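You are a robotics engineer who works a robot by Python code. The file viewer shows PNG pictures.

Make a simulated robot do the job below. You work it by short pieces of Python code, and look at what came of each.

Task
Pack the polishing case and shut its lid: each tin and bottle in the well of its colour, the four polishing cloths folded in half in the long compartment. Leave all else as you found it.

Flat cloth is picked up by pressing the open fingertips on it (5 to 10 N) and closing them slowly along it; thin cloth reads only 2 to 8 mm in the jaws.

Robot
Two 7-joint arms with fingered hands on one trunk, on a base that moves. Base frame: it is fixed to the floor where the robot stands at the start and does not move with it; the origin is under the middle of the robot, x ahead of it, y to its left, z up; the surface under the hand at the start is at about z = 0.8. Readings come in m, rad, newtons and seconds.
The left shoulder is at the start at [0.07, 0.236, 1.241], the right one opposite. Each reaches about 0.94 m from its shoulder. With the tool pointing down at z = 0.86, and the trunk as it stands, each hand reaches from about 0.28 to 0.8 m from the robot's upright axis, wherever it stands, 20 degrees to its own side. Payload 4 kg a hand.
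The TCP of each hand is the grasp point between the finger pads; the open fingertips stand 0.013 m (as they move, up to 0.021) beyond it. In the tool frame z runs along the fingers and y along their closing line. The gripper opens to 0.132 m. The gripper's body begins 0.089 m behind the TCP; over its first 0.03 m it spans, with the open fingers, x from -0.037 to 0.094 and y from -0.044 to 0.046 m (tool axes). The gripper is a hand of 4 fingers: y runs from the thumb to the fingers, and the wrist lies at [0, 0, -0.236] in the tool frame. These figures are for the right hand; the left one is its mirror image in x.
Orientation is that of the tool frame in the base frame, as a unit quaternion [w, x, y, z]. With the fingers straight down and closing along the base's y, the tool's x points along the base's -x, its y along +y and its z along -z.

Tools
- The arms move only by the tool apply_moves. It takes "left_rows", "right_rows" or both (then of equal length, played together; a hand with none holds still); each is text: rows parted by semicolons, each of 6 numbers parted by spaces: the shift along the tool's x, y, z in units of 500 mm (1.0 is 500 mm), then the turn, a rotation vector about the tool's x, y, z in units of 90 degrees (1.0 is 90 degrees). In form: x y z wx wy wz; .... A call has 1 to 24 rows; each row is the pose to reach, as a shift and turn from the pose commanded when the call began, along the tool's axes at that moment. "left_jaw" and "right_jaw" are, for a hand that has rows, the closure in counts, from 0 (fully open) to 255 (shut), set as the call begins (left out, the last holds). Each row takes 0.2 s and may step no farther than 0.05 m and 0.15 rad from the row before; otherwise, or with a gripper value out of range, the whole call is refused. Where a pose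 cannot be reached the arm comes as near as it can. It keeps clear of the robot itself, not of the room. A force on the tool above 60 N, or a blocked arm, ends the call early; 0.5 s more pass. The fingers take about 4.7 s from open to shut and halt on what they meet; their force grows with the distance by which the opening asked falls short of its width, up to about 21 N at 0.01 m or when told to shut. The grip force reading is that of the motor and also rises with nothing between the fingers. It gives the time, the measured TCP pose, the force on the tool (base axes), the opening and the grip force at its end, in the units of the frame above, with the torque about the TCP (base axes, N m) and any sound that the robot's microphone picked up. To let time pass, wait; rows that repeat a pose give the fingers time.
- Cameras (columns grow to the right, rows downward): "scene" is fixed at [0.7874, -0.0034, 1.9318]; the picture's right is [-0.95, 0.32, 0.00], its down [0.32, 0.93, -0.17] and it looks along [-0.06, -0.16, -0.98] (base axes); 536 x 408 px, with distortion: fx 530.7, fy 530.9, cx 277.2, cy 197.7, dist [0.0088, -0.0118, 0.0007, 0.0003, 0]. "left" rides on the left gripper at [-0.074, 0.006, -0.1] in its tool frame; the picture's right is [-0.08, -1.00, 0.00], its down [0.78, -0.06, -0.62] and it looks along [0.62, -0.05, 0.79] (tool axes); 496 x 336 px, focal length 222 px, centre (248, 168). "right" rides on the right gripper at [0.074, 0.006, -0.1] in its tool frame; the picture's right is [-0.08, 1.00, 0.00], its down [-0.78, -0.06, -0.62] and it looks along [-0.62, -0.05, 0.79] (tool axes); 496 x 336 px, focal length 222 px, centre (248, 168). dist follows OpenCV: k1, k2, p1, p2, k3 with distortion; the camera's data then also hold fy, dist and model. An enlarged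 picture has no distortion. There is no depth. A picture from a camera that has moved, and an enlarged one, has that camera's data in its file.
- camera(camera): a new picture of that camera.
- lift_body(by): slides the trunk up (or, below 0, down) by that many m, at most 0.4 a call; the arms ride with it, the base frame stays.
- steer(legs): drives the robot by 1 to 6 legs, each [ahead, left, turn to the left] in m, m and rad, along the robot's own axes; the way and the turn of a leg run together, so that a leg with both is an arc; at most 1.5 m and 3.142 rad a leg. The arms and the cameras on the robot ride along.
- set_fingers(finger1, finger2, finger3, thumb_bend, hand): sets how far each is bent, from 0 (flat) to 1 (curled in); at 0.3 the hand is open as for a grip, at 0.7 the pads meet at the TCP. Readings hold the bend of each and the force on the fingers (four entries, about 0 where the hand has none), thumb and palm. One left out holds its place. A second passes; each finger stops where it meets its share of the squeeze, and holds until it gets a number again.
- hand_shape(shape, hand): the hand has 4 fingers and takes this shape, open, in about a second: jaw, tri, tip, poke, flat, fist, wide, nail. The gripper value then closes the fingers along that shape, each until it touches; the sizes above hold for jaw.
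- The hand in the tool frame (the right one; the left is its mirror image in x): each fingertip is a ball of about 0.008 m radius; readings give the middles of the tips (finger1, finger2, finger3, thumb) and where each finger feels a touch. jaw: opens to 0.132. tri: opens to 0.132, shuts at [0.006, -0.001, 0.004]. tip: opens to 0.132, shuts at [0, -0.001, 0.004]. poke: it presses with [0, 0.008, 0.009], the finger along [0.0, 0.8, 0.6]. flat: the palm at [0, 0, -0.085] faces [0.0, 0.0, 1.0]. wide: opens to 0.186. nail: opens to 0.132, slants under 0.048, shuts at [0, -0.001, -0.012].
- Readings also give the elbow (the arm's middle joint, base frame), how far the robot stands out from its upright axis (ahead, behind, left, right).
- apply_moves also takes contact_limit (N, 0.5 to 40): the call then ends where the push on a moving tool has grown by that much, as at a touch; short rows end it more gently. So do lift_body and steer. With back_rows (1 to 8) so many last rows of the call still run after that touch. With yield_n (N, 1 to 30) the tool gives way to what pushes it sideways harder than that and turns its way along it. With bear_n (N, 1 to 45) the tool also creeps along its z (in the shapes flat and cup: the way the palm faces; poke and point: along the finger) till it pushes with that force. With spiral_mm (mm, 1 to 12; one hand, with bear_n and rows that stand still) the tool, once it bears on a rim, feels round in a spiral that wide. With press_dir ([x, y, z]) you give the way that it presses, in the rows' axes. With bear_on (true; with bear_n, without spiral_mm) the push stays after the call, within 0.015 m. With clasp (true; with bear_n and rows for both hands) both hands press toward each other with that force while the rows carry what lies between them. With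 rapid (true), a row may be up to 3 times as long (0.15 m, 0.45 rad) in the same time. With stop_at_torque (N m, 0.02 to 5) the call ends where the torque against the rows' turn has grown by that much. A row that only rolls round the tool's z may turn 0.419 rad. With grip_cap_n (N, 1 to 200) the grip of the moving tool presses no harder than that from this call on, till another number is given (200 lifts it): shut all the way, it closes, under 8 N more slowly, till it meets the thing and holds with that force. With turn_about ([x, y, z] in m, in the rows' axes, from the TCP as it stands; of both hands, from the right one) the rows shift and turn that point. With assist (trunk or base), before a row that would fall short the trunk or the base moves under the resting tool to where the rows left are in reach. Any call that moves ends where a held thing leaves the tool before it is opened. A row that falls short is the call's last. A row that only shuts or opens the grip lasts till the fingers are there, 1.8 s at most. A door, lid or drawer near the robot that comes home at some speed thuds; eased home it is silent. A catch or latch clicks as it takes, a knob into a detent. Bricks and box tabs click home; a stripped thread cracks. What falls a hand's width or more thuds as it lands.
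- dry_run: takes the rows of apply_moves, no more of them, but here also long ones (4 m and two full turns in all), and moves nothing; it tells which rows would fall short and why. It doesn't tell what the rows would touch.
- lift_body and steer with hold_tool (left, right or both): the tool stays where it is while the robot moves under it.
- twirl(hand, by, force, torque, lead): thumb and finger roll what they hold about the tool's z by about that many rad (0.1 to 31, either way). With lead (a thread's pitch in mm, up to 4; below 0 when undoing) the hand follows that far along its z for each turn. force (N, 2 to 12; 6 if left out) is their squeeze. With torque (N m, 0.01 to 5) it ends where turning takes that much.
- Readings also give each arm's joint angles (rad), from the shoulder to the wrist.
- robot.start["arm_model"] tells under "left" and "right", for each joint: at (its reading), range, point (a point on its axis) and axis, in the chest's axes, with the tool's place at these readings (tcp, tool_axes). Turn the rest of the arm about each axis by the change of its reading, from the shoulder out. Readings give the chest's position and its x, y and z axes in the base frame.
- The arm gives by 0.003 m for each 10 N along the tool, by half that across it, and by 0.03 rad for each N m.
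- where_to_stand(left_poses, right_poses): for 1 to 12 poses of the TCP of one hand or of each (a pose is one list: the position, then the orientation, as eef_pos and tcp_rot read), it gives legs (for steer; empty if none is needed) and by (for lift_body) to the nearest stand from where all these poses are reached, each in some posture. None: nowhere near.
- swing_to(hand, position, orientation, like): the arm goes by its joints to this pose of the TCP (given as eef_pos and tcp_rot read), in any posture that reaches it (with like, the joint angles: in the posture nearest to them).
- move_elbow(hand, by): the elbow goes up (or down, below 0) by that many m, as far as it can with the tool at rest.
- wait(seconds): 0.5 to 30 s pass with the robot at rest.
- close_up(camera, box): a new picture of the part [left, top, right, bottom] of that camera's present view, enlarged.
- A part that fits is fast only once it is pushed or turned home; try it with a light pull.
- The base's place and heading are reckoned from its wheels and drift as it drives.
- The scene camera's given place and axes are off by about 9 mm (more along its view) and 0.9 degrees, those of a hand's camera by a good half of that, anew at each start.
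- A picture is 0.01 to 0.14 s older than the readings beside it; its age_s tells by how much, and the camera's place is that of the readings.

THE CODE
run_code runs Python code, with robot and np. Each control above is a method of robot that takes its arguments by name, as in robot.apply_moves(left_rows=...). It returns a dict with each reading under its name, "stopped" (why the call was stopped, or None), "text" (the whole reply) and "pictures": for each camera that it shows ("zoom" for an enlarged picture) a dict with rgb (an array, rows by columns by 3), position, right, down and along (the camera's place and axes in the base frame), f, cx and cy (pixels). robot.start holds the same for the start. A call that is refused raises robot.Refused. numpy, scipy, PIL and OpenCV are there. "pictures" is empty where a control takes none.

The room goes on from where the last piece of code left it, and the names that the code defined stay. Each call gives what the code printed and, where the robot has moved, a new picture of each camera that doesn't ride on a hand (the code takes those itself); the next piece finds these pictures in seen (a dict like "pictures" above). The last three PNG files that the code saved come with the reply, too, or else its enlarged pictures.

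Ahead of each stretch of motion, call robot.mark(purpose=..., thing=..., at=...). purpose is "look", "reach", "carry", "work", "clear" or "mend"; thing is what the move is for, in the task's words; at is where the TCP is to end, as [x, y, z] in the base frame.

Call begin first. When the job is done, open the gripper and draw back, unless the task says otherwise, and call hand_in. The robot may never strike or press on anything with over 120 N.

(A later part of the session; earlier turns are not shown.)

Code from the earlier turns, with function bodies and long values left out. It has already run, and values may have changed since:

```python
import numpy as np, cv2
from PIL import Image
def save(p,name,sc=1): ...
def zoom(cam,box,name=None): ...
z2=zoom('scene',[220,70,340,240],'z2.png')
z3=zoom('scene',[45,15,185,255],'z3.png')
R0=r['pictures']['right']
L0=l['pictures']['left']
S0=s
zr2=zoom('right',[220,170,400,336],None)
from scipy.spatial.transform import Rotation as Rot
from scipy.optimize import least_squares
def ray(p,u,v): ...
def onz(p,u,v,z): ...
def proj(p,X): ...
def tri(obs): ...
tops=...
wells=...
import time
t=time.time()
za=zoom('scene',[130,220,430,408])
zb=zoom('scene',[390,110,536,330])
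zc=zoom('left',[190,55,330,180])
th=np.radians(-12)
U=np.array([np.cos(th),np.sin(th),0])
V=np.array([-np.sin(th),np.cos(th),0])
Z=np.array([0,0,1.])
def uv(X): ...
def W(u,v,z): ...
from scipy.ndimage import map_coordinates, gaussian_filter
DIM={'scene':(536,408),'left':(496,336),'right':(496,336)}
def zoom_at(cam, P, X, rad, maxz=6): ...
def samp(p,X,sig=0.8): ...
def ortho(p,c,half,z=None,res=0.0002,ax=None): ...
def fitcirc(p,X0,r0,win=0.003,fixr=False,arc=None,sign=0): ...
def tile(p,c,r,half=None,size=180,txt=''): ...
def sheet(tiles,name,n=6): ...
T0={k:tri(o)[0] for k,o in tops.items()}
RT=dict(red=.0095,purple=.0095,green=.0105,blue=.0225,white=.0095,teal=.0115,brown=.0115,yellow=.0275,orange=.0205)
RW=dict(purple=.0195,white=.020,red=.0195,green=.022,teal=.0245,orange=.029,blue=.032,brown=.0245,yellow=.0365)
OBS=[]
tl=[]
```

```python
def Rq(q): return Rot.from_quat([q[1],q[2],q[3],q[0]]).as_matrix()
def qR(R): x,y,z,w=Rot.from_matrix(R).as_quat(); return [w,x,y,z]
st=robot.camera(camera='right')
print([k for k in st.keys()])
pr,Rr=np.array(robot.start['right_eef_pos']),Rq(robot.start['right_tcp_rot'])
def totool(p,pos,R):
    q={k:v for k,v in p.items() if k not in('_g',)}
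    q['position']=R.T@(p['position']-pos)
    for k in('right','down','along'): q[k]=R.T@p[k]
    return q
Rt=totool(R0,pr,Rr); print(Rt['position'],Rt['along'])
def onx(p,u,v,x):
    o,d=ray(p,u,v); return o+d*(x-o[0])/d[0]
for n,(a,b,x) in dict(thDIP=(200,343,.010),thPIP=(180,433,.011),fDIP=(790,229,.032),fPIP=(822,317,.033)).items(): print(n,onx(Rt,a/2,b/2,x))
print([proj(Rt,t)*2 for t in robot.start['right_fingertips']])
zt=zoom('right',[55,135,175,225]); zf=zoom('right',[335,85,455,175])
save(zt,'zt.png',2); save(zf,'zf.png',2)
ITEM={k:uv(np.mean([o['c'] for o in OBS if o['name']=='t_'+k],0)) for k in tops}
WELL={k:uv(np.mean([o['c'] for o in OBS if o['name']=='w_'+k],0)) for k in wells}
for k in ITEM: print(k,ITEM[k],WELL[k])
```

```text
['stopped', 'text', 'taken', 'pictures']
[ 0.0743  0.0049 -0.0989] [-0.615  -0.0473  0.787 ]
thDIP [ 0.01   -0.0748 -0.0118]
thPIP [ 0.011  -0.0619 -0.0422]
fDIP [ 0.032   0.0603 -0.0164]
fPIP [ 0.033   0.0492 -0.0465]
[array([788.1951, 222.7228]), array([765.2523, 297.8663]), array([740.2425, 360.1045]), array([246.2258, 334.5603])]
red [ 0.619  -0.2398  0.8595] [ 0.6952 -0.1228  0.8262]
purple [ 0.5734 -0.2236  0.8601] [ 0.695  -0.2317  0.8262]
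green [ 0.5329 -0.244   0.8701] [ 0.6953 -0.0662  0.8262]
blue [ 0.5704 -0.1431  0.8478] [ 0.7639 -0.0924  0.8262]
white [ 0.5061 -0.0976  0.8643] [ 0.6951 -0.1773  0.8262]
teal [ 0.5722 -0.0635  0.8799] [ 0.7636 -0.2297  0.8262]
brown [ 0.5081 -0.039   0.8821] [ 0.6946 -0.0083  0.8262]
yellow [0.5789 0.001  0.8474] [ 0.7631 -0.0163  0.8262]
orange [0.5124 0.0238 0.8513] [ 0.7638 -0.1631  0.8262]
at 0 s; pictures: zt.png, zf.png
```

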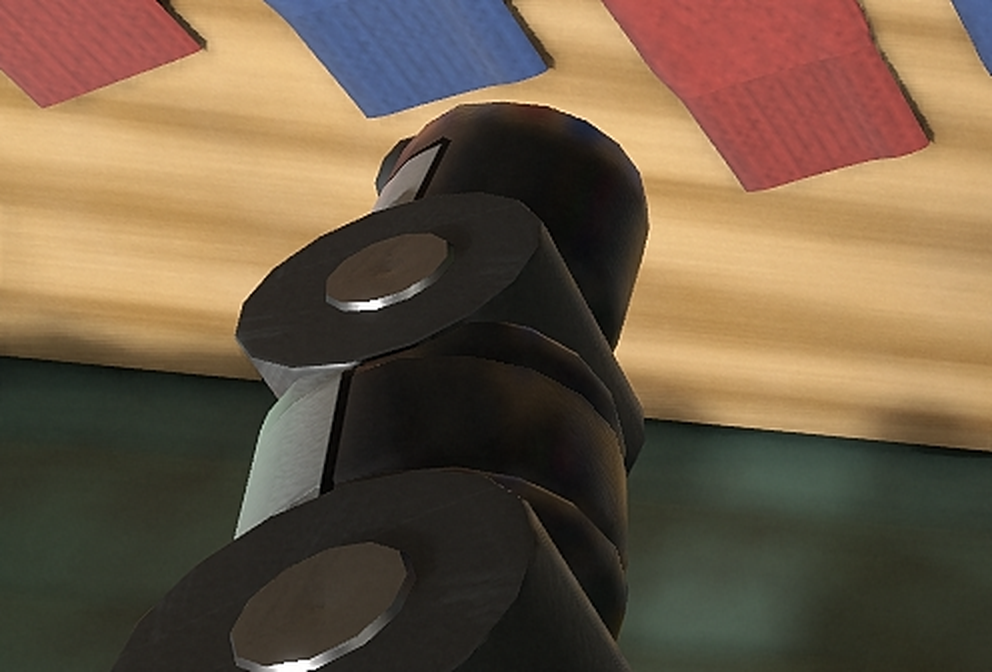

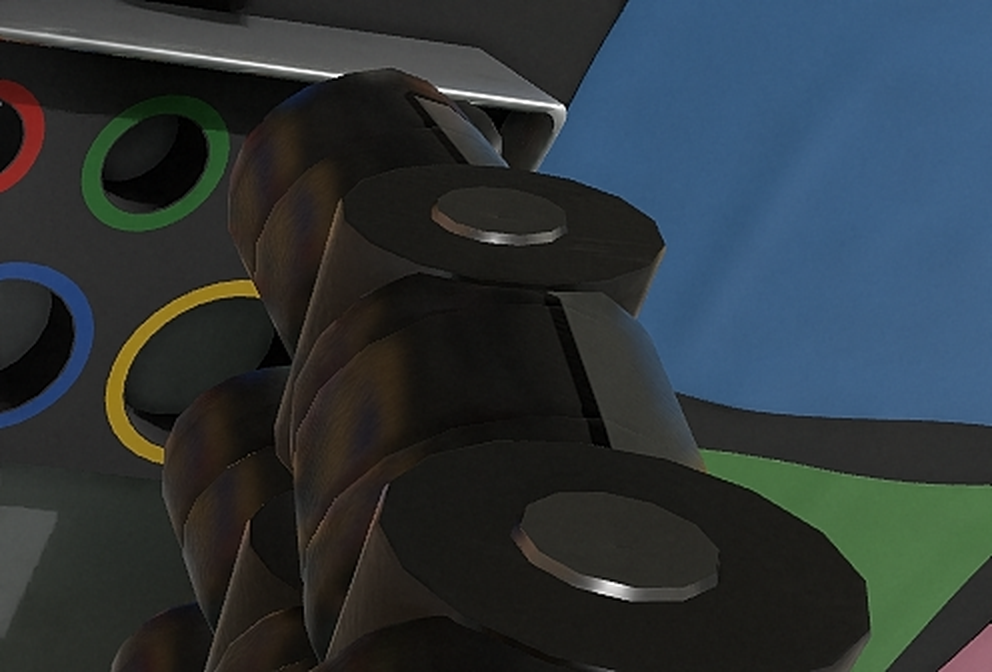

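```python
zl_f=zoom('left',[60,85,180,175]); zl_t=zoom('left',[320,135,440,225])
save(zl_f,'zlf.png',2); save(zl_t,'zlt.png',2)
SIL={'right':[]}
tipsJ=np.array([[0.023,0.074,0.005],[0,0.074,0.005],[-0.023,0.074,0.005],[0,-0.0755,0.004]])
for p,i,pts in [(zt,3,[(420,128),(455,106),(495,102),(545,108),(590,127),(620,155),(642,187),(649,225)]),
 (zf,0,[(228,190),(232,155),(255,118),(290,92),(335,74),(385,69)]),(zf,1,[(163,445),(180,410),(215,383),(260,368)]),(zf,2,[(112,665),(128,635),(160,612),(195,604)])]:
    pt=totool(p,pr,Rr)
    for a,b in pts: SIL['right'].append((*ray(pt,a/2,b/2),tipsJ[i]))
def silres(x,S,r=0.008):
    Rm=Rot.from_rotvec(x[3:6]).as_matrix()
    return np.array([np.linalg.norm(np.cross(c-(o+x[:3]),Rm@d))-r for o,d,c in S])
so=least_squares(lambda x:np.r_[silres(x,SIL['right'],x[6])/0.0004,x[:3]/0.004,x[3:6]/0.007,(x[6]-.008)/0.0005],np.r_[np.zeros(6),.008])
print(so.x, silres(so.x,SIL['right'],so.x[6])*1000)
```

```text
[ 0.0013  0.0057 -0.0057  0.0084  0.0057 -0.009   0.0093] [ 0.2914  0.4671  0.0609 -0.155  -0.1226 -0.1202  0.2734  0.5007 -0.2507  0.3264  0.5033  0.288   0.0043 -0.321  -0.0543  0.2141  0.0342 -0.2236 -0.3018
 -0.0469 -0.1211 -0.4331]
at 0 s; pictures: zlf.png, zlt.png
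```

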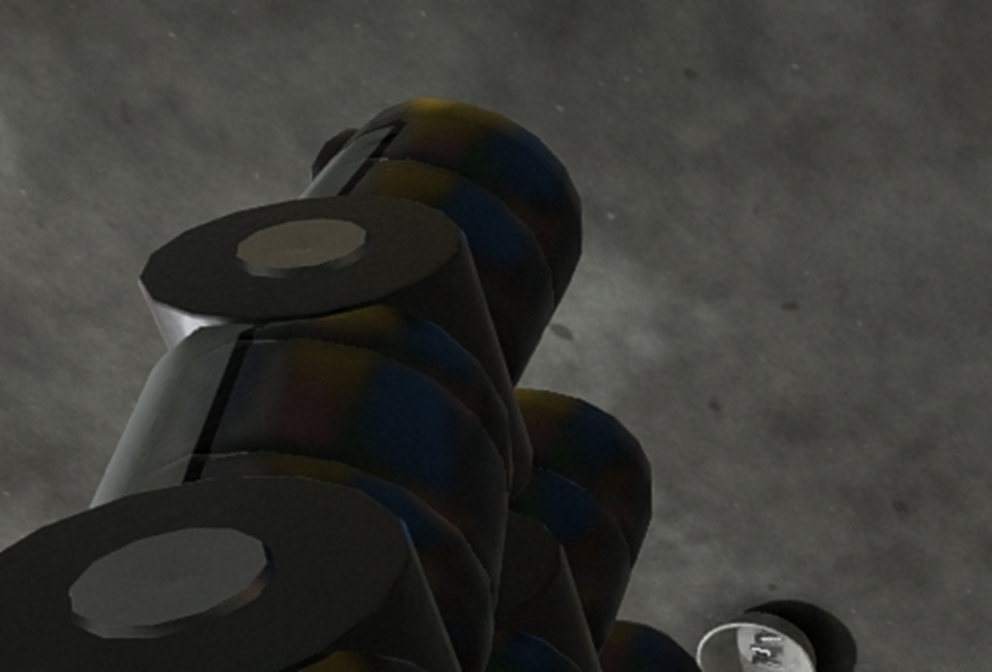

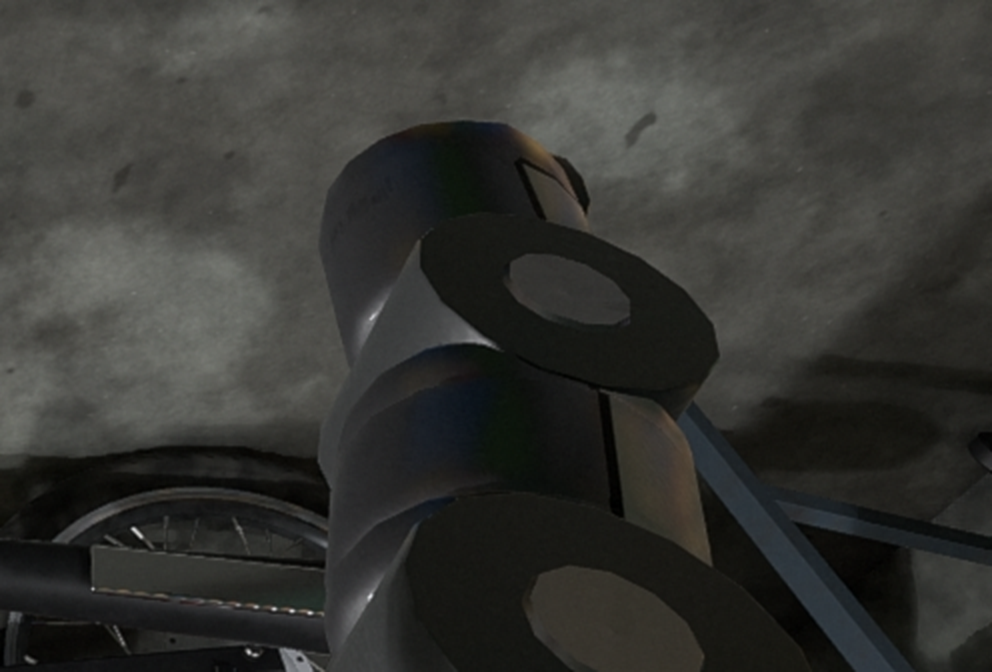

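```python
pl,Rl=np.array(robot.start['left_eef_pos']),Rq(robot.start['left_tcp_rot'])
SIL['left']=[]; mir=np.array([-1,1,1])
for p,i,pts in [(zl_t,3,[(319,245),(327,192),(350,160),(385,135),(420,123),(470,120),(505,124),(530,140)]),
 (zl_f,0,[(410,99),(450,99),(500,115),(545,145),(570,178),(582,215),(580,250)]),(zl_f,1,[(525,388),(570,396),(610,418),(638,450),(651,485),(648,520)]),(zl_f,2,[(620,620),(655,626),(685,650)])]:
    pt=totool(p,pl,Rl)
    for a,b in pts: SIL['left'].append((*ray(pt,a/2,b/2),tipsJ[i]*mir))
def silres2(x,S,rf,rt):
    Rm=Rot.from_rotvec(x[3:6]).as_matrix()
    return np.array([np.linalg.norm(np.cross(c-(o+x[:3]),Rm@d))-(rt if c[1]<0 else rf) for o,d,c in S])
so=least_squares(lambda x:np.r_[silres2(x[:6],SIL['right'],x[12],x[13])/0.0004,silres2(x[6:12],SIL['left'],x[12],x[13])/0.0004,x[:3]/0.0035,x[3:6]/0.006,x[6:9]/0.0035,x[9:12]/0.006,(x[12:]-[.008,.0095])/0.001],np.r_[np.zeros(12),.008,.0095])
print(so.x, np.std(so.fun[:46]))
AM=robot.start['arm_model']
def fk(h,q,full=False):
    m=AM[h]; R=np.eye(3); t=np.zeros(3); P=[];Ax=[]
    for i in range(7):
        a=np.array(m['axis'][i]); a=a/np.linalg.norm(a); p=np.array(m['point'][i])
        P.append(R@p+t); Ax.append(R@a)
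        Ri=Rot.from_rotvec(a*(q[i]-m['at'][i])).as_matrix()
        t=R@(p-Ri@p)+t; R=R@Ri
    tcp=R@np.array(m['tcp'])+t; Rt_=R@np.array(m['tool_axes']).T
    return (tcp,Rt_,np.array(P),np.array(Ax)) if full else (tcp,Rt_)
def ik(h,p,R,q0,it=80):
    rg=np.array(AM[h]['range']); lo,hi=rg[:,0]+.04,rg[:,1]-.04; q=np.clip(np.array(q0,float),lo,hi); mid=(lo+hi)/2
    for _ in range(it):
        t,Rc,P,Ax=fk(h,q,True)
        e=np.r_[p-t,0.3*Rot.from_matrix(R@Rc.T).as_rotvec()]
        J=np.vstack([np.cross(Ax,t-P).T,0.3*Ax.T])
        g=-0.15*((q-mid)/((hi-lo)/2))**5
        Jp=J.T@np.linalg.inv(J@J.T+1e-4*np.eye(6))
        dq=Jp@e+(np.eye(7)-Jp@J)@g*(_<it-10)
        dq*=min(1,0.2/(np.abs(dq).max()+1e-9)); q=np.clip(q+dq,lo,hi)
    t,Rc=fk(h,q)
    return q,np.linalg.norm(p-t),np.linalg.norm(Rot.from_matrix(R@Rc.T).as_rotvec())
def Rz(d): return Rot.from_rotvec([0,0,np.radians(d)]).as_matrix()
Rdown=np.diag([-1.,1,-1])
def test(h,stand,puv,Ruv,q0=None,it=80):
    # stand=(u,v,chest z); all in table axes
    q,e,er=ik(h,np.array(puv)-np.array(stand),Ruv,AM[h]['at'] if q0 is None else q0,it)
    return q,round(e,4),round(er,3)
for stand in [(0.13,0.0,1.24),(0.13,0.05,1.24),(0.16,0.05,1.24)]:
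    print(stand)
    for k in ['green','orange','white']: print(' item',k,test('right',stand,ITEM[k],Rdown))
    for k in ['teal','yellow']: print(' well',k,test('right',stand,WELL[k]+[0,0,.02],Rdown))
```

```text
[ 0.0015  0.0063 -0.0058  0.0011  0.0029  0.0002 -0.0038  0.0022 -0.0031 -0.0006 -0.      0.0009  0.0081  0.0101] 0.35670488571992226
(0.13, 0.0, 1.24)
 item green (array([-1.0124,  2.4551,  0.5974,  2.2213, -0.855 ,  0.0194,  1.3274]), np.float64(0.0), np.float64(0.0))
 item orange (array([-1.1119,  2.5256,  1.0771,  2.1291, -0.9962, -0.018 ,  1.9251]), np.float64(0.2056), np.float64(0.536))
 item white (array([-1.1119,  2.5256,  0.9604,  2.2362, -0.9934, -0.0314,  1.7348]), np.float64(0.0919), np.float64(0.259))
 well teal (array([-1.1119,  2.5256,  0.6934,  1.359 , -0.835 ,  0.4186,  1.0151]), np.float64(0.142), np.float64(0.299))
 well yellow (array([-1.1119,  2.5256,  0.9076,  1.4232, -0.8997,  0.3243,  1.3442]), np.float64(0.2808), np.float64(0.572))
(0.13, 0.05, 1.24)
 item green (array([-0.9294,  2.352 ,  0.469 ,  2.2057, -0.8353,  0.0328,  1.1775]), np.float64(0.0), np.float64(0.0))
 item orange (array([-1.1119,  2.5256,  1.027 ,  2.1632, -0.9886, -0.0292,  1.8443]), np.float64(0.1626), np.float64(0.433))
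 item white (array([-1.1119,  2.5256,  0.8638,  2.2659, -0.9617, -0.0441,  1.6246]), np.float64(0.048), np.float64(0.136))
 well teal (array([-1.1119,  2.5256,  0.6217,  1.326 , -0.8007,  0.4564,  0.9424]), np.float64(0.1184), np.float64(0.249))
 well yellow (array([-1.1119,  2.5256,  0.8676,  1.4165, -0.8923,  0.3405,  1.2678]), np.float64(0.2438), np.float64(0.503))
(0.16, 0.05, 1.24)
 item green (array([-0.8973,  2.3171,  0.4341,  2.2998, -0.8398, -0.0246,  1.2051]), np.float64(0.0), np.float64(0.0))
 item orange (array([-1.1119,  2.5256,  1.0392,  2.2465, -0.9977, -0.073 ,  1.9307]), np.float64(0.1611), np.float64(0.447))
 item white (array([-1.1119,  2.5256,  0.8653,  2.3563, -0.9673, -0.0968,  1.7015]), np.float64(0.0471), np.float64(0.139))
 well teal (array([-1.1119,  2.5256,  0.6282,  1.4457, -0.8107,  0.3892,  0.9736]), np.float64(0.0881), np.float64(0.188))
 well yellow (array([-1.1119,  2.5256,  0.8886,  1.5106, -0.9079,  0.2908,  1.3098]), np.float64(0.2217), np.float64(0.468))
at 0 s; pictures: none, as the robot has not moved
```

```python
rng=np.random.default_rng(0)
def multi(h,stand,puv,Ruv,n=25):
    rg=np.array(AM[h]['range']); out=[]
    for i in range(n):
        q,e,er=test(h,stand,puv,Ruv,rng.uniform(rg[:,0],rg[:,1]),70)
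        if e<0.001 and er<0.01:
            mg=np.min(np.minimum(q-rg[:,0],rg[:,1]-q))
            if not any(np.abs(q-o[0]).max()<0.25 for o in out): out.append((q,round(mg,2),fk(h,q,True)[2][3]))
    return sorted(out,key=lambda o:-o[1])
stand=(0.13,0.03,1.24)
for nm,p in [('orange',ITEM['orange']),('yellow well',WELL['yellow']+[0,0,.02]),('green',ITEM['green'])]:
    print(nm)
    for o in multi('right',stand,p,Rdown)[:4]: print('  ',o)
def rows_for(pos,R,targets):
    out=[]
    for p,Rt_ in targets:
        d=R.T@(np.array(p)-pos)/0.5; w=Rot.from_matrix(R.T@Rt_).as_rotvec()/(np.pi/2)
        out.append(' '.join(f'{x:.5f}' for x in np.r_[d,w]))
    return '; '.join(out)
Rtab=Rz(-12)
d=robot.dry_run(right_rows=rows_for(pr,Rr,[([0.42,-0.15,0.95],Rdown),([0.38,-0.02,0.86],Rdown),([0.63,-0.05,0.86],Rdown)]))
print(d['text'])
```

```text
orange
   (array([ 1.7237,  0.1606, -1.993 ,  1.9903, -1.1454, -0.0156,  1.7932]), np.float64(0.32), array([ 0.4111, -0.2615,  0.0421]))
yellow well
   (array([ 1.5992,  0.0229, -2.0093,  0.922 , -1.2313,  0.2859,  0.9412]), np.float64(0.23), array([ 0.414 , -0.2137, -0.0015]))
   (array([ 1.4779,  0.0389, -1.7053,  0.8138, -1.4081,  0.03  ,  0.7832]), np.float64(0.06), array([ 0.4124, -0.2166, -0.0346]))
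green
   (array([ 1.7366,  1.0054, -1.9887,  2.1836, -1.2924, -0.0812,  1.1476]), np.float64(0.17), array([ 0.2753, -0.512 ,  0.0239]))
   (array([-0.9231,  2.449 ,  0.4459,  2.2188, -0.764 ,  0.0398,  1.2567]), np.float64(0.12), array([ 0.3026, -0.4453,  0.1457]))
right hand would fall short: row 2, 3 (row 2: joint 1, 2 at its end (1 is at the shoulder); short by 0.151 m and 0.0 rad; another posture of the arm reaches the last pose; with assist the robot looks for a place from which the rows are in reach)
right fingertips at the last pose, as now bent (base frame): [[0.606, 0.025, 0.856], [0.629, 0.025, 0.856], [0.652, 0.025, 0.856], [0.629, -0.124, 0.857]]
at 0 s; pictures: scene
```

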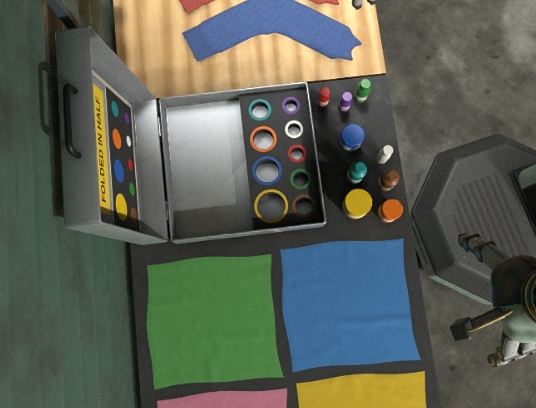

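```python
qR0=[1.8,0.5,-2.0,1.8,-1.2,0.1,1.2]; qL0=[1.8,0.5,-2.0,1.8,-1.2,0.1,-1.2]
Rc=Rz(90)@Rdown
def mg(h,q):
    rg=np.array(AM[h]['range']); return round(float(np.min(np.minimum(q-rg[:,0],rg[:,1]-q))),2)
for cz in (1.18,1.24,1.30):
  for su in (0.15,0.18,0.22,0.26):
    q,e,er=test('right',(su,0.205,cz),[0.908,0.12,0.815],Rc,qR0)
    q2,e2,er2=test('right',(su,0.205,cz),[0.908,0.12,1.02],Rc,q)
    q3,e3,er3=test('right',(su,0.205,cz),[0.624,0.12,0.815],Rc,qR0)
    q4,e4,er4=test('right',(su,0.205,cz),[0.624,0.12,1.02],Rc,q3)
    print(cz,su,'far',q,e,'up',e2,er2,mg('right',q2),'near',e3,mg('right',q3),'up',e4,mg('right',q4))
for stand in [(0.13,0.03,1.24),(0.15,0.0,1.24),(0.15,0.05,1.24)]:
    print(stand)
    for k in ['green','orange','white']:
        for dz in (0,.12): q,e,er=test('right',stand,ITEM[k]+[0,0,dz],Rdown,qR0); print(' item',k,dz,q,e,mg('right',q))
    for k in ['teal','yellow']:
        for dz in (.02,.14): q,e,er=test('right',stand,WELL[k]+[0,0,dz],Rdown,qR0); print(' well',k,dz,q,e,mg('right',q))
```

```text
1.18 0.15 far [ 1.5536 -0.1906 -2.5256  0.192  -0.0755  1.3587  0.1174] 0.184 up 0.1927 0.512 0.04 near 0.0 0.3 up 0.0 0.27
1.18 0.18 far [ 1.6206 -0.2294 -2.5256  0.4111 -0.7284  1.1055 -0.4278] 0.1146 up 0.1471 0.348 0.04 near 0.0 0.3 up 0.0 0.28
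1.18 0.22 far [ 1.6294 -0.11   -2.2893  0.5672 -1.1832  0.6338 -0.7883] 0.0 up 0.0255 0.059 0.04 near 0.0 0.31 up 0.0 0.28
1.18 0.26 far [ 1.6651  0.0881 -2.045   0.9474 -1.2382  0.3473 -0.6763] 0.0 up 0.0 0.0 0.21 near 0.0 0.29 up 0.0 0.24
1.24 0.15 far [ 1.4465 -0.2117 -2.5256  0.1159 -0.0563  1.3096  0.1315] 0.1956 up 0.1842 0.484 0.04 near 0.0 0.3 up 0.0 0.29
1.24 0.18 far [ 1.5048 -0.2318 -2.5256  0.3222 -0.5145  1.1333 -0.2547] 0.1482 up 0.1193 0.286 0.04 near 0.0 0.3 up 0.0 0.29
1.24 0.22 far [ 1.5179 -0.1608 -2.4348  0.4767 -1.0326  0.7055 -0.7085] 0.0 up 0.0 0.0 0.12 near 0.0 0.3 up 0.0 0.3
1.24 0.26 far [ 1.5151  0.0588 -1.9723  0.8089 -1.2339  0.2366 -0.7698] 0.0 up 0.0 0.0 0.21 near 0.0 0.3 up 0.0 0.21
1.3 0.15 far [ 1.4258 -0.1444 -2.5256  0.2749 -0.0318  1.1421  0.1533] 0.1858 up 0.1794 0.487 0.04 near 0.0 0.3 up 0.0 0.3
1.3 0.18 far [ 1.3783 -0.1902 -2.5256  0.1867 -0.0717  1.1864  0.1251] 0.1863 up 0.1029 0.254 0.04 near 0.0 0.3 up 0.0 0.3
1.3 0.22 far [ 1.3843 -0.2225 -2.5256  0.3427 -0.7991  0.8531 -0.5304] 0.0561 up 0.0 0.0 0.24 near 0.0 0.3 up 0.0 0.31
1.3 0.26 far [ 1.3665 -0.021  -1.9213  0.5733 -1.2088  0.1729 -0.9093] 0.0 up 0.0 0.0 0.22 near 0.0 0.29 up 0.0 0.21
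(0.13, 0.03, 1.24)
 item green 0 [ 1.7389  1.0048 -1.9917  2.1838 -1.2908 -0.0808  1.1479] 0.0 0.18
 item green 0.12 [ 2.1763  0.9926 -2.0902  2.2732 -1.3669  0.247   1.2207] 0.0 0.1
 item orange 0 [ 1.7229  0.161  -1.9922  1.9902 -1.1464 -0.016   1.7929] 0.0 0.32
 item orange 0.12 [ 2.0473  0.1963 -1.9195  2.0989 -1.1203  0.2845  1.8845] 0.0 0.35
 item white 0 [ 1.7538  0.5393 -2.0233  2.2225 -1.1892 -0.0825  1.6305] 0.0 0.28
 item white 0.12 [ 2.1059  0.5676 -1.9741  2.3241 -1.1916  0.2612  1.7146] 0.0 0.19
 well teal 0.02 [ 1.6152  0.4917 -1.9785  1.134  -1.2349  0.1991  0.6673] 0.0 0.23
 well teal 0.14 [ 1.9137  0.4832 -2.1364  1.2469 -1.2862  0.4156  0.7361] 0.0 0.18
 well yellow 0.02 [ 1.5979  0.0232 -2.0062  0.9208 -1.2336  0.2835  0.9393] 0.0 0.23
 well yellow 0.14 [ 1.8849  0.0302 -2.1249  1.073  -1.2342  0.5346  1.045 ] 0.0 0.23
(0.15, 0.0, 1.24)
 item green 0 [ 1.7469  0.9367 -2.0085  2.2615 -1.2755 -0.1011  1.2862] 0.0 0.19
 item green 0.12 [ 2.1716  0.9349 -2.0612  2.3571 -1.3322  0.2523  1.3655] 0.0 0.13
 item orange 0 [ 1.7223  0.0657 -1.9787  1.9796 -1.1447 -0.0112  1.8794] 0.0 0.32
 item orange 0.12 [ 2.049   0.1074 -1.8869  2.0889 -1.1084  0.2906  1.973 ] 0.0 0.36
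 item white 0 [ 1.7602  0.4325 -2.0225  2.2481 -1.1711 -0.0881  1.7576] 0.0 0.27
 item white 0.12 [ 2.1045  0.4745 -1.9374  2.3515 -1.1606  0.2628  1.8434] 0.0 0.16
 well teal 0.02 [ 1.6313  0.4956 -1.9799  1.2645 -1.2232  0.1664  0.7864] 0.0 0.24
 well teal 0.14 [ 1.9349  0.4858 -2.1198  1.3728 -1.2682  0.3895  0.8567] 0.0 0.2
 well yellow 0.02 [ 1.608  -0.0038 -1.9999  0.9932 -1.2248  0.2647  1.0345] 0.0 0.24
 well yellow 0.14 [ 1.899   0.0021 -2.1017  1.1384 -1.2195  0.5194  1.1396] 0.0 0.25
(0.15, 0.05, 1.24)
 item green 0 [ 1.7239  1.0993 -1.9742  2.2399 -1.3177 -0.1056  1.1126] 0.0 0.15
 item green 0.12 [ 2.1998  1.0867 -2.0919  2.3328 -1.4125  0.2376  1.1897] 0.0 0.05
 item orange 0 [ 1.7263  0.2088 -2.0016  2.0897 -1.1477 -0.0557  1.8349] 0.0 0.32
 item orange 0.12 [ 2.0562  0.2499 -1.9123  2.2018 -1.1214  0.26    1.9293] 0.0 0.31
 item white 0 [ 1.751   0.6072 -2.0317  2.3052 -1.2031 -0.1196  1.6404] 0.0 0.21
 item white 0.12 [ 2.1198  0.6389 -1.9735  2.4127 -1.2061  0.2487  1.7302] 0.0 0.1
 well teal 0.02 [ 1.6259  0.5837 -1.9717  1.2504 -1.233   0.1612  0.6841] 0.0 0.23
 well teal 0.14 [ 1.9367  0.5724 -2.1295  1.3557 -1.2908  0.3761  0.7492] 0.0 0.18
 well yellow 0.02 [ 1.623   0.1325 -1.9956  1.1159 -1.2135  0.2299  1.0131] 0.0 0.25
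 well yellow 0.14 [ 1.9123  0.1327 -2.0977  1.2445 -1.2204  0.4748  1.1049] 0.0 0.25
at 0 s; pictures: none, as the robot has not moved
```

```python
RB=dict(red=.011,purple=.011,white=.011,green=.0135,teal=.016,brown=.016,orange=.020,blue=.023,yellow=.027)
TIN=('orange','blue','yellow')
ZT=0.800
HT={k:ITEM[k][2]-ZT for k in ITEM}
def gw(k): return 2*RB[k] if k in TIN else 0.020
def handpts(w):
    P=[]
    for x,sg,r0 in[(.023,1,.008),(0,1,.008),(-.023,1,.008),(0,-1,.010)]:
        y0=w/2+r0; y1=max(y0+0.004,0.045)
        for s_ in np.linspace(0,1,8): P.append([x,sg*(y0+(y1-y0)*s_),-0.045*s_,r0+0.003*min(1,s_*3)])
        P.append([x,sg*y1,-0.06,0.012])
    return np.array(P)
def clear(c,yaw,w,obst):
    H=handpts(w); R=Rz(yaw)@Rdown; P=c+H[:,:3]@R.T; best=(1,None)
    for n,(p,r,zt) in obst.items():
        dr=np.maximum(np.linalg.norm(P[:,:2]-p[:2],axis=1)-r,0); dz=np.maximum(P[:,2]-zt,0)
        d=(np.hypot(dr,dz)-H[:,3]).min()
        if d<best[0]: best=(d,n)
    for n,dd in dict(front=np.abs(P[:,0]-0.659)-.002+1*(P[:,1]>0.04),rightw=np.abs(P[:,1]+0.270)-.002+1*(P[:,0]<0.655),leftw=np.abs(P[:,1]-0.034)-.002+1*(P[:,0]<0.655)).items():
        d=(np.hypot(np.maximum(dd,0),np.maximum(P[:,2]-0.844,0))-H[:,3]).min()
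        if d<best[0]: best=(d,n)
    return best
def plan(order,show=True):
    done=[];tot=[]
    for k in order:
        dz=0.009 if k not in TIN else 0.011
        ob={n:(ITEM[n],RB[n],ITEM[n][2]) for n in ITEM if n!=k and n not in done}
        ob2={n:(WELL[n],RB[n],ITEM[n][2]+.003) for n in done}
        res=[]
        for yaw in range(-60,61,15):
            a=clear(ITEM[k]-[0,0,dz],yaw,gw(k)+0.022,ob); b=clear(np.r_[WELL[k][:2],ITEM[k][2]+.003-dz],yaw,gw(k)+0.012,ob2)
            res.append((yaw,a,b))
        tot.append(max(min(a[0],b[0]) for y,a,b in res))
        if show: print(k,' '.join(f'{y}:{a[0]*1000:.0f}/{b[0]*1000:.0f}' for y,a,b in res))
        done.append(k)
    return tot
for order in (['blue','teal','brown','orange','yellow','white','green','purple','red'],['blue','orange','yellow','teal','brown','white','green','purple','red'],['teal','blue','orange','yellow','brown','white','green','red','purple']):
    print(np.round(plan(order),3)); print()
```

```text
blue -60:18/56 -45:7/62 -30:1/68 -15:5/70 0:7/70 15:4/61 30:2/53 45:9/49 60:13/47
teal -60:16/29 -45:16/26 -30:16/24 -15:17/23 0:16/22 15:7/23 30:2/24 45:3/26 60:8/29
brown -60:16/24 -45:15/25 -30:15/25 -15:10/26 0:9/26 15:11/25 30:15/24 45:15/24 60:18/24
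orange -60:-6/6 -45:5/-2 -30:17/-4 -15:28/-2 0:30/-6 15:19/-2 30:9/-4 45:-1/-2 60:-8/6
yellow -60:16/-1 -45:18/-6 -30:24/-7 -15:36/-6 0:63/-4 15:53/-6 30:41/-7 45:31/-6 60:23/-8
white -60:102/8 -45:102/9 -30:95/9 -15:88/13 0:83/10 15:82/7 30:82/6 45:84/6 60:90/6
green -60:-2/1 -45:-2/-7 -30:-7/-9 -15:-7/-4 0:1/-3 15:10/-3 30:20/-9 45:25/-8 60:17/0
purple -60:-6/-3 -45:3/-4 -30:13/-4 -15:22/1 0:26/1 15:17/1 30:8/-4 45:-0/-4 60:-6/2
red -60:-1/2 -45:-1/-6 -30:-1/-8 -15:3/-2 0:8/-2 15:16/-2 30:13/-8 45:7/-6 60:3/2
[ 0.018  0.017  0.018 -0.002 -0.001  0.013  0.     0.001  0.002]

blue -60:18/56 -45:7/62 -30:1/68 -15:5/70 0:7/70 15:4/61 30:2/53 45:9/49 60:13/47
orange -60:-6/6 -45:5/-2 -30:1/-4 -15:-8/-0 0:-10/1 15:-4/-1 30:7/-4 45:-1/-2 60:-8/6
yellow -60:0/-1 -45:5/-6 -30:-2/-7 -15:-13/-6 0:-13/-4 15:-4/-6 30:9/-7 45:22/-6 60:20/-1
teal -60:22/17 -45:24/16 -30:30/17 -15:26/21 0:16/22 15:7/20 30:2/17 45:3/16 60:8/17
brown -60:30/19 -45:22/19 -30:15/21 -15:10/25 0:9/26 15:11/25 30:17/24 45:24/24 60:32/22
white -60:102/8 -45:102/9 -30:95/9 -15:88/13 0:83/10 15:82/7 30:82/6 45:84/6 60:90/6
green -60:-2/1 -45:-2/-7 -30:-7/-9 -15:-7/-4 0:1/-3 15:10/-3 30:20/-9 45:25/-8 60:17/0
purple -60:-6/-3 -45:3/-4 -30:13/-4 -15:22/1 0:26/1 15:17/1 30:8/-4 45:-0/-4 60:-6/2
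red -60:-1/2 -45:-1/-6 -30:-1/-8 -15:3/-2 0:8/-2 15:16/-2 30:13/-8 45:7/-6 60:3/2
[ 0.018 -0.002 -0.001  0.021  0.024  0.013  0.     0.001  0.002]

teal -60:16/29 -45:16/26 -30:16/24 -15:17/23 0:16/22 15:7/23 30:2/24 45:3/26 60:8/29
blue -60:28/56 -45:30/62 -30:24/68 -15:15/66 0:10/63 15:10/61 30:7/53 45:13/49 60:13/47
orange -60:-6/6 -45:5/-2 -30:1/-4 -15:-8/-2 0:-10/-6 15:-4/-2 30:7/-4 45:-1/-2 60:-8/6
yellow -60:0/-1 -45:5/-6 -30:16/-7 -15:29/-6 0:42/-4 15:53/-6 30:41/-7 45:31/-6 60:20/-1
brown -60:30/19 -45:22/19 -30:15/21 -15:10/25 0:9/26 15:11/25 30:17/24 45:24/24 60:32/22
white -60:102/8 -45:102/9 -30:95/9 -15:88/13 0:83/10 15:82/7 30:82/6 45:84/6 60:90/6
green -60:-2/1 -45:-2/-7 -30:-7/-9 -15:-7/-4 0:1/-3 15:10/-3 30:20/-9 45:25/-8 60:17/0
red -60:-1/2 -45:-1/-6 -30:-1/-8 -15:3/-2 0:7/-2 15:-3/-2 30:-9/-8 45:-8/-6 60:-4/2
purple -60:37/-3 -45:37/-4 -30:40/-4 -15:46/1 0:53/1 15:61/1 30:56/-4 45:50/-4 60:44/2
[ 0.017  0.03  -0.002 -0.001  0.024  0.013  0.    -0.001  0.002]
at 0 s; pictures: none, as the robot has not moved
```

```python
import itertools,functools
K=list(ITEM); YW=list(range(-45,181,15))
CP=np.zeros((9,len(YW),10)); CW=np.zeros((9,len(YW),10))
for i,k in enumerate(K):
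    dz=0.009 if k not in TIN else 0.011
    for a,yaw in enumerate(YW):
        c=ITEM[k]-[0,0,dz]; c2=np.r_[WELL[k][:2],ITEM[k][2]+.003-dz]
        CP[i,a,9]=clear(c,yaw,gw(k)+0.02,{})[0]; CW[i,a,9]=clear(c2,yaw,gw(k)+0.012,{})[0]
        for j,n in enumerate(K):
            CP[i,a,j]=1 if j==i else clear(c,yaw,gw(k)+0.02,{n:(ITEM[n],RB[n],ITEM[n][2])})[0]
            CW[i,a,j]=1 if j==i else clear(c2,yaw,gw(k)+0.012,{n:(WELL[n],RB[n],ITEM[n][2]+.003)})[0]
def solve(tp,tw):
    @functools.lru_cache(None)
    def f(mask,a0):
        if mask==511: return abs(YW[a0]-90),()
        best=(1e9,())
        dn=[j for j in range(9) if mask>>j&1]+[9]; rem=[j for j in range(9) if not mask>>j&1]+[9]
        for i in rem[:-1]:
            cp=CP[i][:,rem].min(1); cw=CW[i][:,dn].min(1)
            for a in np.where(cp>=tp)[0]:
                for b in np.where(cw>=tw)[0]:
                    if abs(a-b)>4: continue
                    c,rest=f(mask|1<<i,int(b)); c+=abs(YW[a]-YW[a0])+1.3*abs(YW[a]-YW[b])-1000*(min(cp[a],.015)+min(cw[b],.012))
                    if c<best[0]: best=(c,((K[i],YW[a],YW[b],round(cp[a]*1000),round(cw[b]*1000)),)+rest)
        return best
    return f(0,YW.index(15))
for tp,tw in [(0.006,0.004),(0.008,0.006),(0.010,0.008)]: print(tp,tw,solve(tp,tw))
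for i,k in enumerate(K): print(k,'walls pick',np.round(CP[i,:,9]*1000).astype(int).clip(0,99),'place',np.round(CW[i,:,9]*1000).astype(int))
```

```text
0.006 0.004 (np.float64(-93.55885047581766), (('purple', 0, 0, 17, 4), ('red', 0, 0, 8, 7), ('orange', 30, 30, 7, 12), ('blue', 60, 60, 14, 16), ('yellow', 60, 90, 20, 16), ('green', 90, 90, 82, 15), ('brown', 90, 90, 11, 20), ('teal', 90, 90, 20, 26), ('white', 90, 90, 105, 9)))
0.008 0.006 (np.float64(50.73051901566866), (('blue', 105, 105, 16, 49), ('teal', 150, 150, 17, 23), ('red', 165, 180, 16, 7), ('green', 180, 180, 21, 11), ('purple', 180, 180, 53, 7), ('yellow', 180, 120, 21, 10), ('brown', 90, 90, 26, 20), ('orange', 90, 90, 82, 12), ('white', 90, 90, 105, 9)))
0.01 0.008 (np.float64(238.40505973383407), (('purple', 0, -45, 17, 9), ('red', 15, -15, 16, 13), ('teal', 150, 150, 17, 21), ('yellow', 180, 120, 21, 15), ('blue', 105, 105, 16, 13), ('green', 90, 90, 82, 15), ('brown', 90, 90, 26, 20), ('orange', 90, 90, 82, 12), ('white', 90, 90, 105, 9)))
red walls pick [ 0  0  3  8 16 14  8  4  1  0  1  4  8 14 16  8] place [ 8 13 13  7  3  2  2  2  3  6  3  2  2  2  3  7]
purple walls pick [38 41 46 53 61 57 50 45 42 41 42 45 50 57 61 53] place [9 7 5 4 4 2 2 2 3 6 3 2 2 2 4 7]
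green walls pick [79 82 88 95 99 99 92 86 83 82 83 86 92 99 99 95] place [16 19 19 15 13 12 12 12 13 15 13 12 12 12 13 15]
blue walls pick [30 35 43 53 63 52 43 36 32 30 32 36 43 52 63 53] place [62 68 70 70 61 53 49 47 49 53 49 47 49 53 61 70]
white walls pick [99 99 99 99 99 99 99 99 99 99 99 99 99 99 99 99] place [11 15 15 10  7  6  6  6  7  9  7  6  6  6  7 10]
teal walls pick [48 50 54 59 67 65 59 55 52 51 52 55 59 65 67 59] place [26 24 23 22 23 24 26 29 29 26 24 23 22 23 23 25]
brown walls pick [99 99 99 99 99 99 99 99 99 99 99 99 99 99 99 99] place [25 25 26 26 25 24 24 24 24 26 24 24 24 24 25 25]
yellow walls pick [19 25 34 66 53 42 32 24 19 18 19 24 32 71 57 45] place [-6 -7 -6 -2 -6 -7 -6 -1  6 16 25 15  6 -1 -5 -6]
orange walls pick [90 99 99 99 99 99 99 96 92 91 92 99 99 99 99 99] place [64 60 56 55 56 55 51 50 51 56 51 50 51 52 53 58]
at 0 s; pictures: none, as the robot has not moved
```

```python
def ev(seq):
    dn=[];out=[]
    for k,a,b in seq:
        i=K.index(k); rem=[j for j in range(9) if j not in dn]+[9]
        out.append((k,round(CP[i,YW.index(a),rem].min()*1000),round(CW[i,YW.index(b),dn+[9]].min()*1000))); dn.append(i)
    print(out)
ev([('purple',0,0),('red',15,0),('blue',60,60),('yellow',60,90),('teal',90,90),('brown',90,90),('orange',90,90),('green',90,90),('white',90,90)])
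ev([('purple',0,0),('red',15,0),('blue',60,60),('yellow',60,90),('orange',90,90),('green',90,90),('white',90,90),('brown',90,90),('teal',90,90)])
ev([('purple',0,0),('red',15,0),('blue',60,60),('yellow',60,90),('brown',90,90),('orange',90,90),('green',90,90),('white',90,90),('teal',90,90)])
ev([('purple',0,0),('red',15,0),('blue',60,60),('yellow',60,90),('brown',60,90),('orange',90,90),('green',90,90),('white',90,90),('teal',90,90)])
stand=(0.13,0.02,1.24)
qh,e,er=test('right',stand,[0.49,-0.25,1.08],Rdown,qR0); print(qh,e)
q0=np.array(AM['right']['at'])
for s_ in np.linspace(0,1,6):
    t,R_,P,_a=fk('right',q0+(qh-q0)*s_,True); print(t+stand,R_[:,2],P[3]+stand)
```

```text
[('purple', 17, 4), ('red', 16, 7), ('blue', 14, 16), ('yellow', -6, 16), ('teal', 4, 26), ('brown', 26, 20), ('orange', 82, 12), ('green', 82, 15), ('white', 105, 9)]
[('purple', 17, 4), ('red', 16, 7), ('blue', 14, 16), ('yellow', -6, 16), ('orange', 27, 12), ('green', 82, 15), ('white', 15, 9), ('brown', 11, 20), ('teal', 51, 26)]
[('purple', 17, 4), ('red', 16, 7), ('blue', 14, 16), ('yellow', -6, 16), ('brown', 11, 20), ('orange', 60, 12), ('green', 82, 15), ('white', 15, 9), ('teal', 51, 26)]
[('purple', 17, 4), ('red', 16, 7), ('blue', 14, 16), ('yellow', -6, 16), ('brown', 8, 20), ('orange', 60, 12), ('green', 82, 15), ('white', 15, 9), ('teal', 51, 26)]
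[ 2.5202  1.0057 -2.1089  2.3956 -1.4261  0.538   1.2936] 0.0006
[ 0.636  -0.4101  1.2235] [ 0.0139 -0.0016 -0.9999] [ 0.3333 -0.3972  1.5039]
[ 0.5108 -0.5306  1.1998] [ 0.1508  0.1602 -0.9755] [ 0.1843 -0.488   1.4564]
[ 0.4809 -0.4803  1.0958] [ 0.1834  0.4505 -0.8738] [ 0.1391 -0.5451  1.3347]
[ 0.5107 -0.3372  1.0542] [ 0.0474  0.6049 -0.7949] [ 0.2079 -0.5624  1.2525]
[ 0.5078 -0.2318  1.0629] [-0.0882  0.4414 -0.893 ] [ 0.3064 -0.5422  1.2827]
[ 0.4902 -0.2494  1.08  ] [ 0.0005  0.0018 -1.    ] [ 0.3299 -0.4929  1.4018]
at 0 s; pictures: none, as the robot has not moved
```

```python
from scipy.spatial.transform import Slerp
ST=dict(robot.start); CMD={}
def upd(r,show=True):
    ST.update({k:v for k,v in r.items() if k not in('pictures',)})
    if show:
        print('t',r.get('clock'),'stopped:',r.get('stopped'),'base',r.get('robot x, y, heading'),'chest',r.get('chest position'))
        for h in('left','right'):
            if h+'_eef_pos' in r: print(' ',h,uv(r[h+'_eef_pos']),'rot',rotinfo(h),'F',r[h+'_ft_force'],'w',r[h+'_width'],'g',r[h+'_grasp_force'],'q',r[h+'_joint angles'])
        ex=[l for l in r['text'].split('\n') if not any(l.startswith(k+':') for k in r.keys())]
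        if ex: print('  text:',ex)
    return r
def meas(h): return np.array(ST[h+'_eef_pos'],float),Rq(ST[h+'_tcp_rot'])
def rotinfo(h): return np.round(Rot.from_matrix(Rtab.T@meas(h)[1]@Rdown.T).as_euler('zyx',degrees=True),1)
def RW_(yaw,pitch=0):  # yaw about up; pitch>0 points the fingers away from the robot
    return Rtab@Rot.from_rotvec([0,-np.radians(pitch),0]).as_matrix()@Rz(yaw)@Rdown
def leg_to(u,v,head=th):
    x,y,h0=ST['robot x, y, heading']; d=(W(u,v,0)-[x,y,0]); dh=head-h0
    a=Rz(-np.degrees(h0+dh/2))@d/np.sinc(dh/2/np.pi)
    return [float(a[0]),float(a[1]),float(dh)]
lg=leg_to(0.13,0.02); print(lg)
robot.mark(purpose='reach',thing='purple bottle',at=list(W(*ITEM['purple'])))
r=upd(robot.steer(legs=[lg]))
r=upd(robot.swing_to(hand='right',position=list(W(0.495,-0.20,1.04)),orientation=qR(RW_(0)),like=[2.35,0.85,-2.05,2.35,-1.3,0.45,1.4]))
R1=robot.camera(camera='right')['pictures']['right']; save(R1,'r1.png',2)
```

```text
[0.12856033509213413, 0.007632398987307883, -0.20743951023931956]
t 2.0 stopped: None base [0.1278, -0.0038, -0.203] chest [0.1325, -0.0076, 1.2403]
  left [0.6547 0.116  1.2354] rot [0.4 0.4 0.2] F [0.4, 0.5, 0.2] w 0.1319 g 0.1 q [2.595, 0.148, -2.26, 1.468, -1.285, 1.045, -2.039]
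  right [ 0.643  -0.4083  1.2188] rot [ 0.3 -0.3  0.2] F [-0.1, -0.1, 0.2] w 0.1319 g 0.1 q [-0.386, 2.553, 0.365, 1.452, -1.433, 0.901, 0.34]
t 9.1 stopped: None base [0.1276, -0.0037, -0.203] chest [0.1316, -0.0069, 1.2404]
  left [0.6541 0.1162 1.2356] rot [0.4 0.4 0.2] F [-0.1, 0.6, 0.1] w 0.1319 g 0.0 q [2.588, 0.148, -2.253, 1.461, -1.297, 1.042, -2.047]
  right [ 0.4951 -0.1997  1.0394] rot [ 0.1 -0.1  0.2] F [0.1, -0.1, 0.0] w 0.1319 g 0.1 q [2.443, 0.853, -2.152, 2.438, -1.227, 0.433, 1.503]
at 9 s; pictures: scene, r1.png
```

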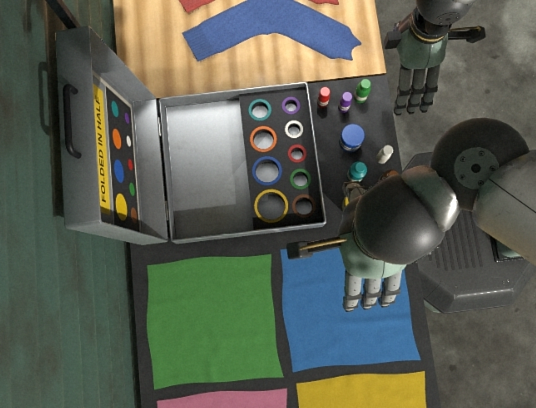

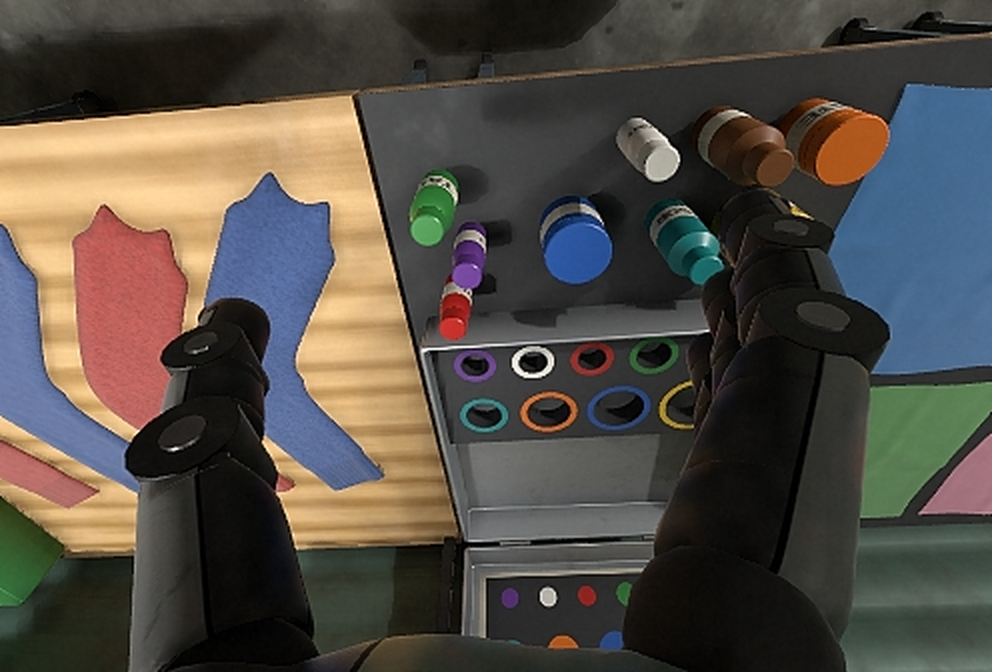

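```python
def bright(p,g=0.55):
    q=dict(p); q['rgb']=(255*(p['rgb']/255.)**g).astype(np.uint8); return q
u1=zoom('right',[170,0,320,60]); save(bright(u1),'u1.png',2)
u2=zoom('right',[380,0,496,50]); save(bright(u2),'u2.png',2)
for a,b in[(421,62),(487,56),(858,20),(930,14),(85,95),(700,2),(496,2)]: print((a,b),uv(onz(R1,a/2,b/2,0.02)))
def observe(cam,names,view,P=None,png='fit.png',guess=None):
    P=P or robot.camera(camera=cam)['pictures'][cam]; tl=[]; out={}
    for n in names:
        k=n[2:]; X=(guess or {}).get(n)
        if X is None: X=W(*(ITEM[k] if n[0]=='t' else WELL[k]))
        r0=RTOP[k] if n[0]=='t' else RING[k]
        p=zoom_at(cam,P,X,r0*1.5+.006)
        if p is None: continue
        c,r_,q=fitcirc(p,X,r0,win=0.005,sign=0 if n[0]=='t' else -1,fixr=True)
        c,r_,q=fitcirc(p,c,r0,win=0.002,sign=0 if n[0]=='t' else -1)
        tl.append(tile(p,c,r_,txt=f'{cam} {n} {q:.2f}'))
        o=dict(cam=cam,view=view,name=n,p=p,c=c,r=r_,q=q,pose=meas(cam) if cam!='scene' else None); out[n]=o
        print(n,uv(c),round(r_,4),round(q,2))
    if tl and png: sheet(tl,png,min(8,len(tl)))
    return out
RTOP={k:(RB[k] if k in TIN else 0.010) for k in K}
RING=dict(purple=.0195,white=.0195,red=.0195,green=.022,teal=.0245,orange=.0285,blue=.0315,brown=.0245,yellow=.0355)
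o1=observe('right',['t_'+k for k in K if k!='yellow']+['w_'+k for k in K if k not in('yellow','brown')],'right1',R1)
```

```text
(421, 62) [ 0.5343 -0.3589  0.02  ]
(487, 56) [ 0.5345 -0.2162  0.02  ]
(858, 20) [0.5315 0.552  0.02  ]
(930, 14) [0.5327 0.6954 0.02  ]
(85, 95) [ 0.538  -1.1172  0.02  ]
(700, 2) [0.4759 0.2203 0.02  ]
(496, 2) [ 0.4439 -0.1898  0.02  ]
t_red [ 0.6189 -0.2412  0.8595] 0.0108 0.48
t_purple [ 0.5744 -0.2253  0.8601] 0.0106 0.42
t_green [ 0.5343 -0.2447  0.8701] 0.0102 0.52
t_blue [ 0.5688 -0.1486  0.8478] 0.0232 0.5
t_white [ 0.5123 -0.1002  0.8643] 0.0101 0.7
t_teal [ 0.5742 -0.065   0.8799] 0.0096 0.27
t_brown [ 0.514  -0.0417  0.8821] 0.01 0.75
t_orange [0.5184 0.0212 0.8513] 0.0205 0.68
w_red [ 0.6996 -0.1253  0.8262] 0.0199 0.99
w_purple [ 0.699  -0.2349  0.8262] 0.0197 0.98
w_green [ 0.7    -0.0682  0.8262] 0.0224 0.84
w_blue [ 0.7701 -0.0944  0.8262] 0.0323 0.72
w_white [ 0.6993 -0.1802  0.8262] 0.0198 0.95
w_teal [ 0.769  -0.2329  0.8262] 0.025 0.87
w_orange [ 0.7695 -0.1658  0.8262] 0.0292 0.79
at 9 s; pictures: u1.png, u2.png, fit.png
```

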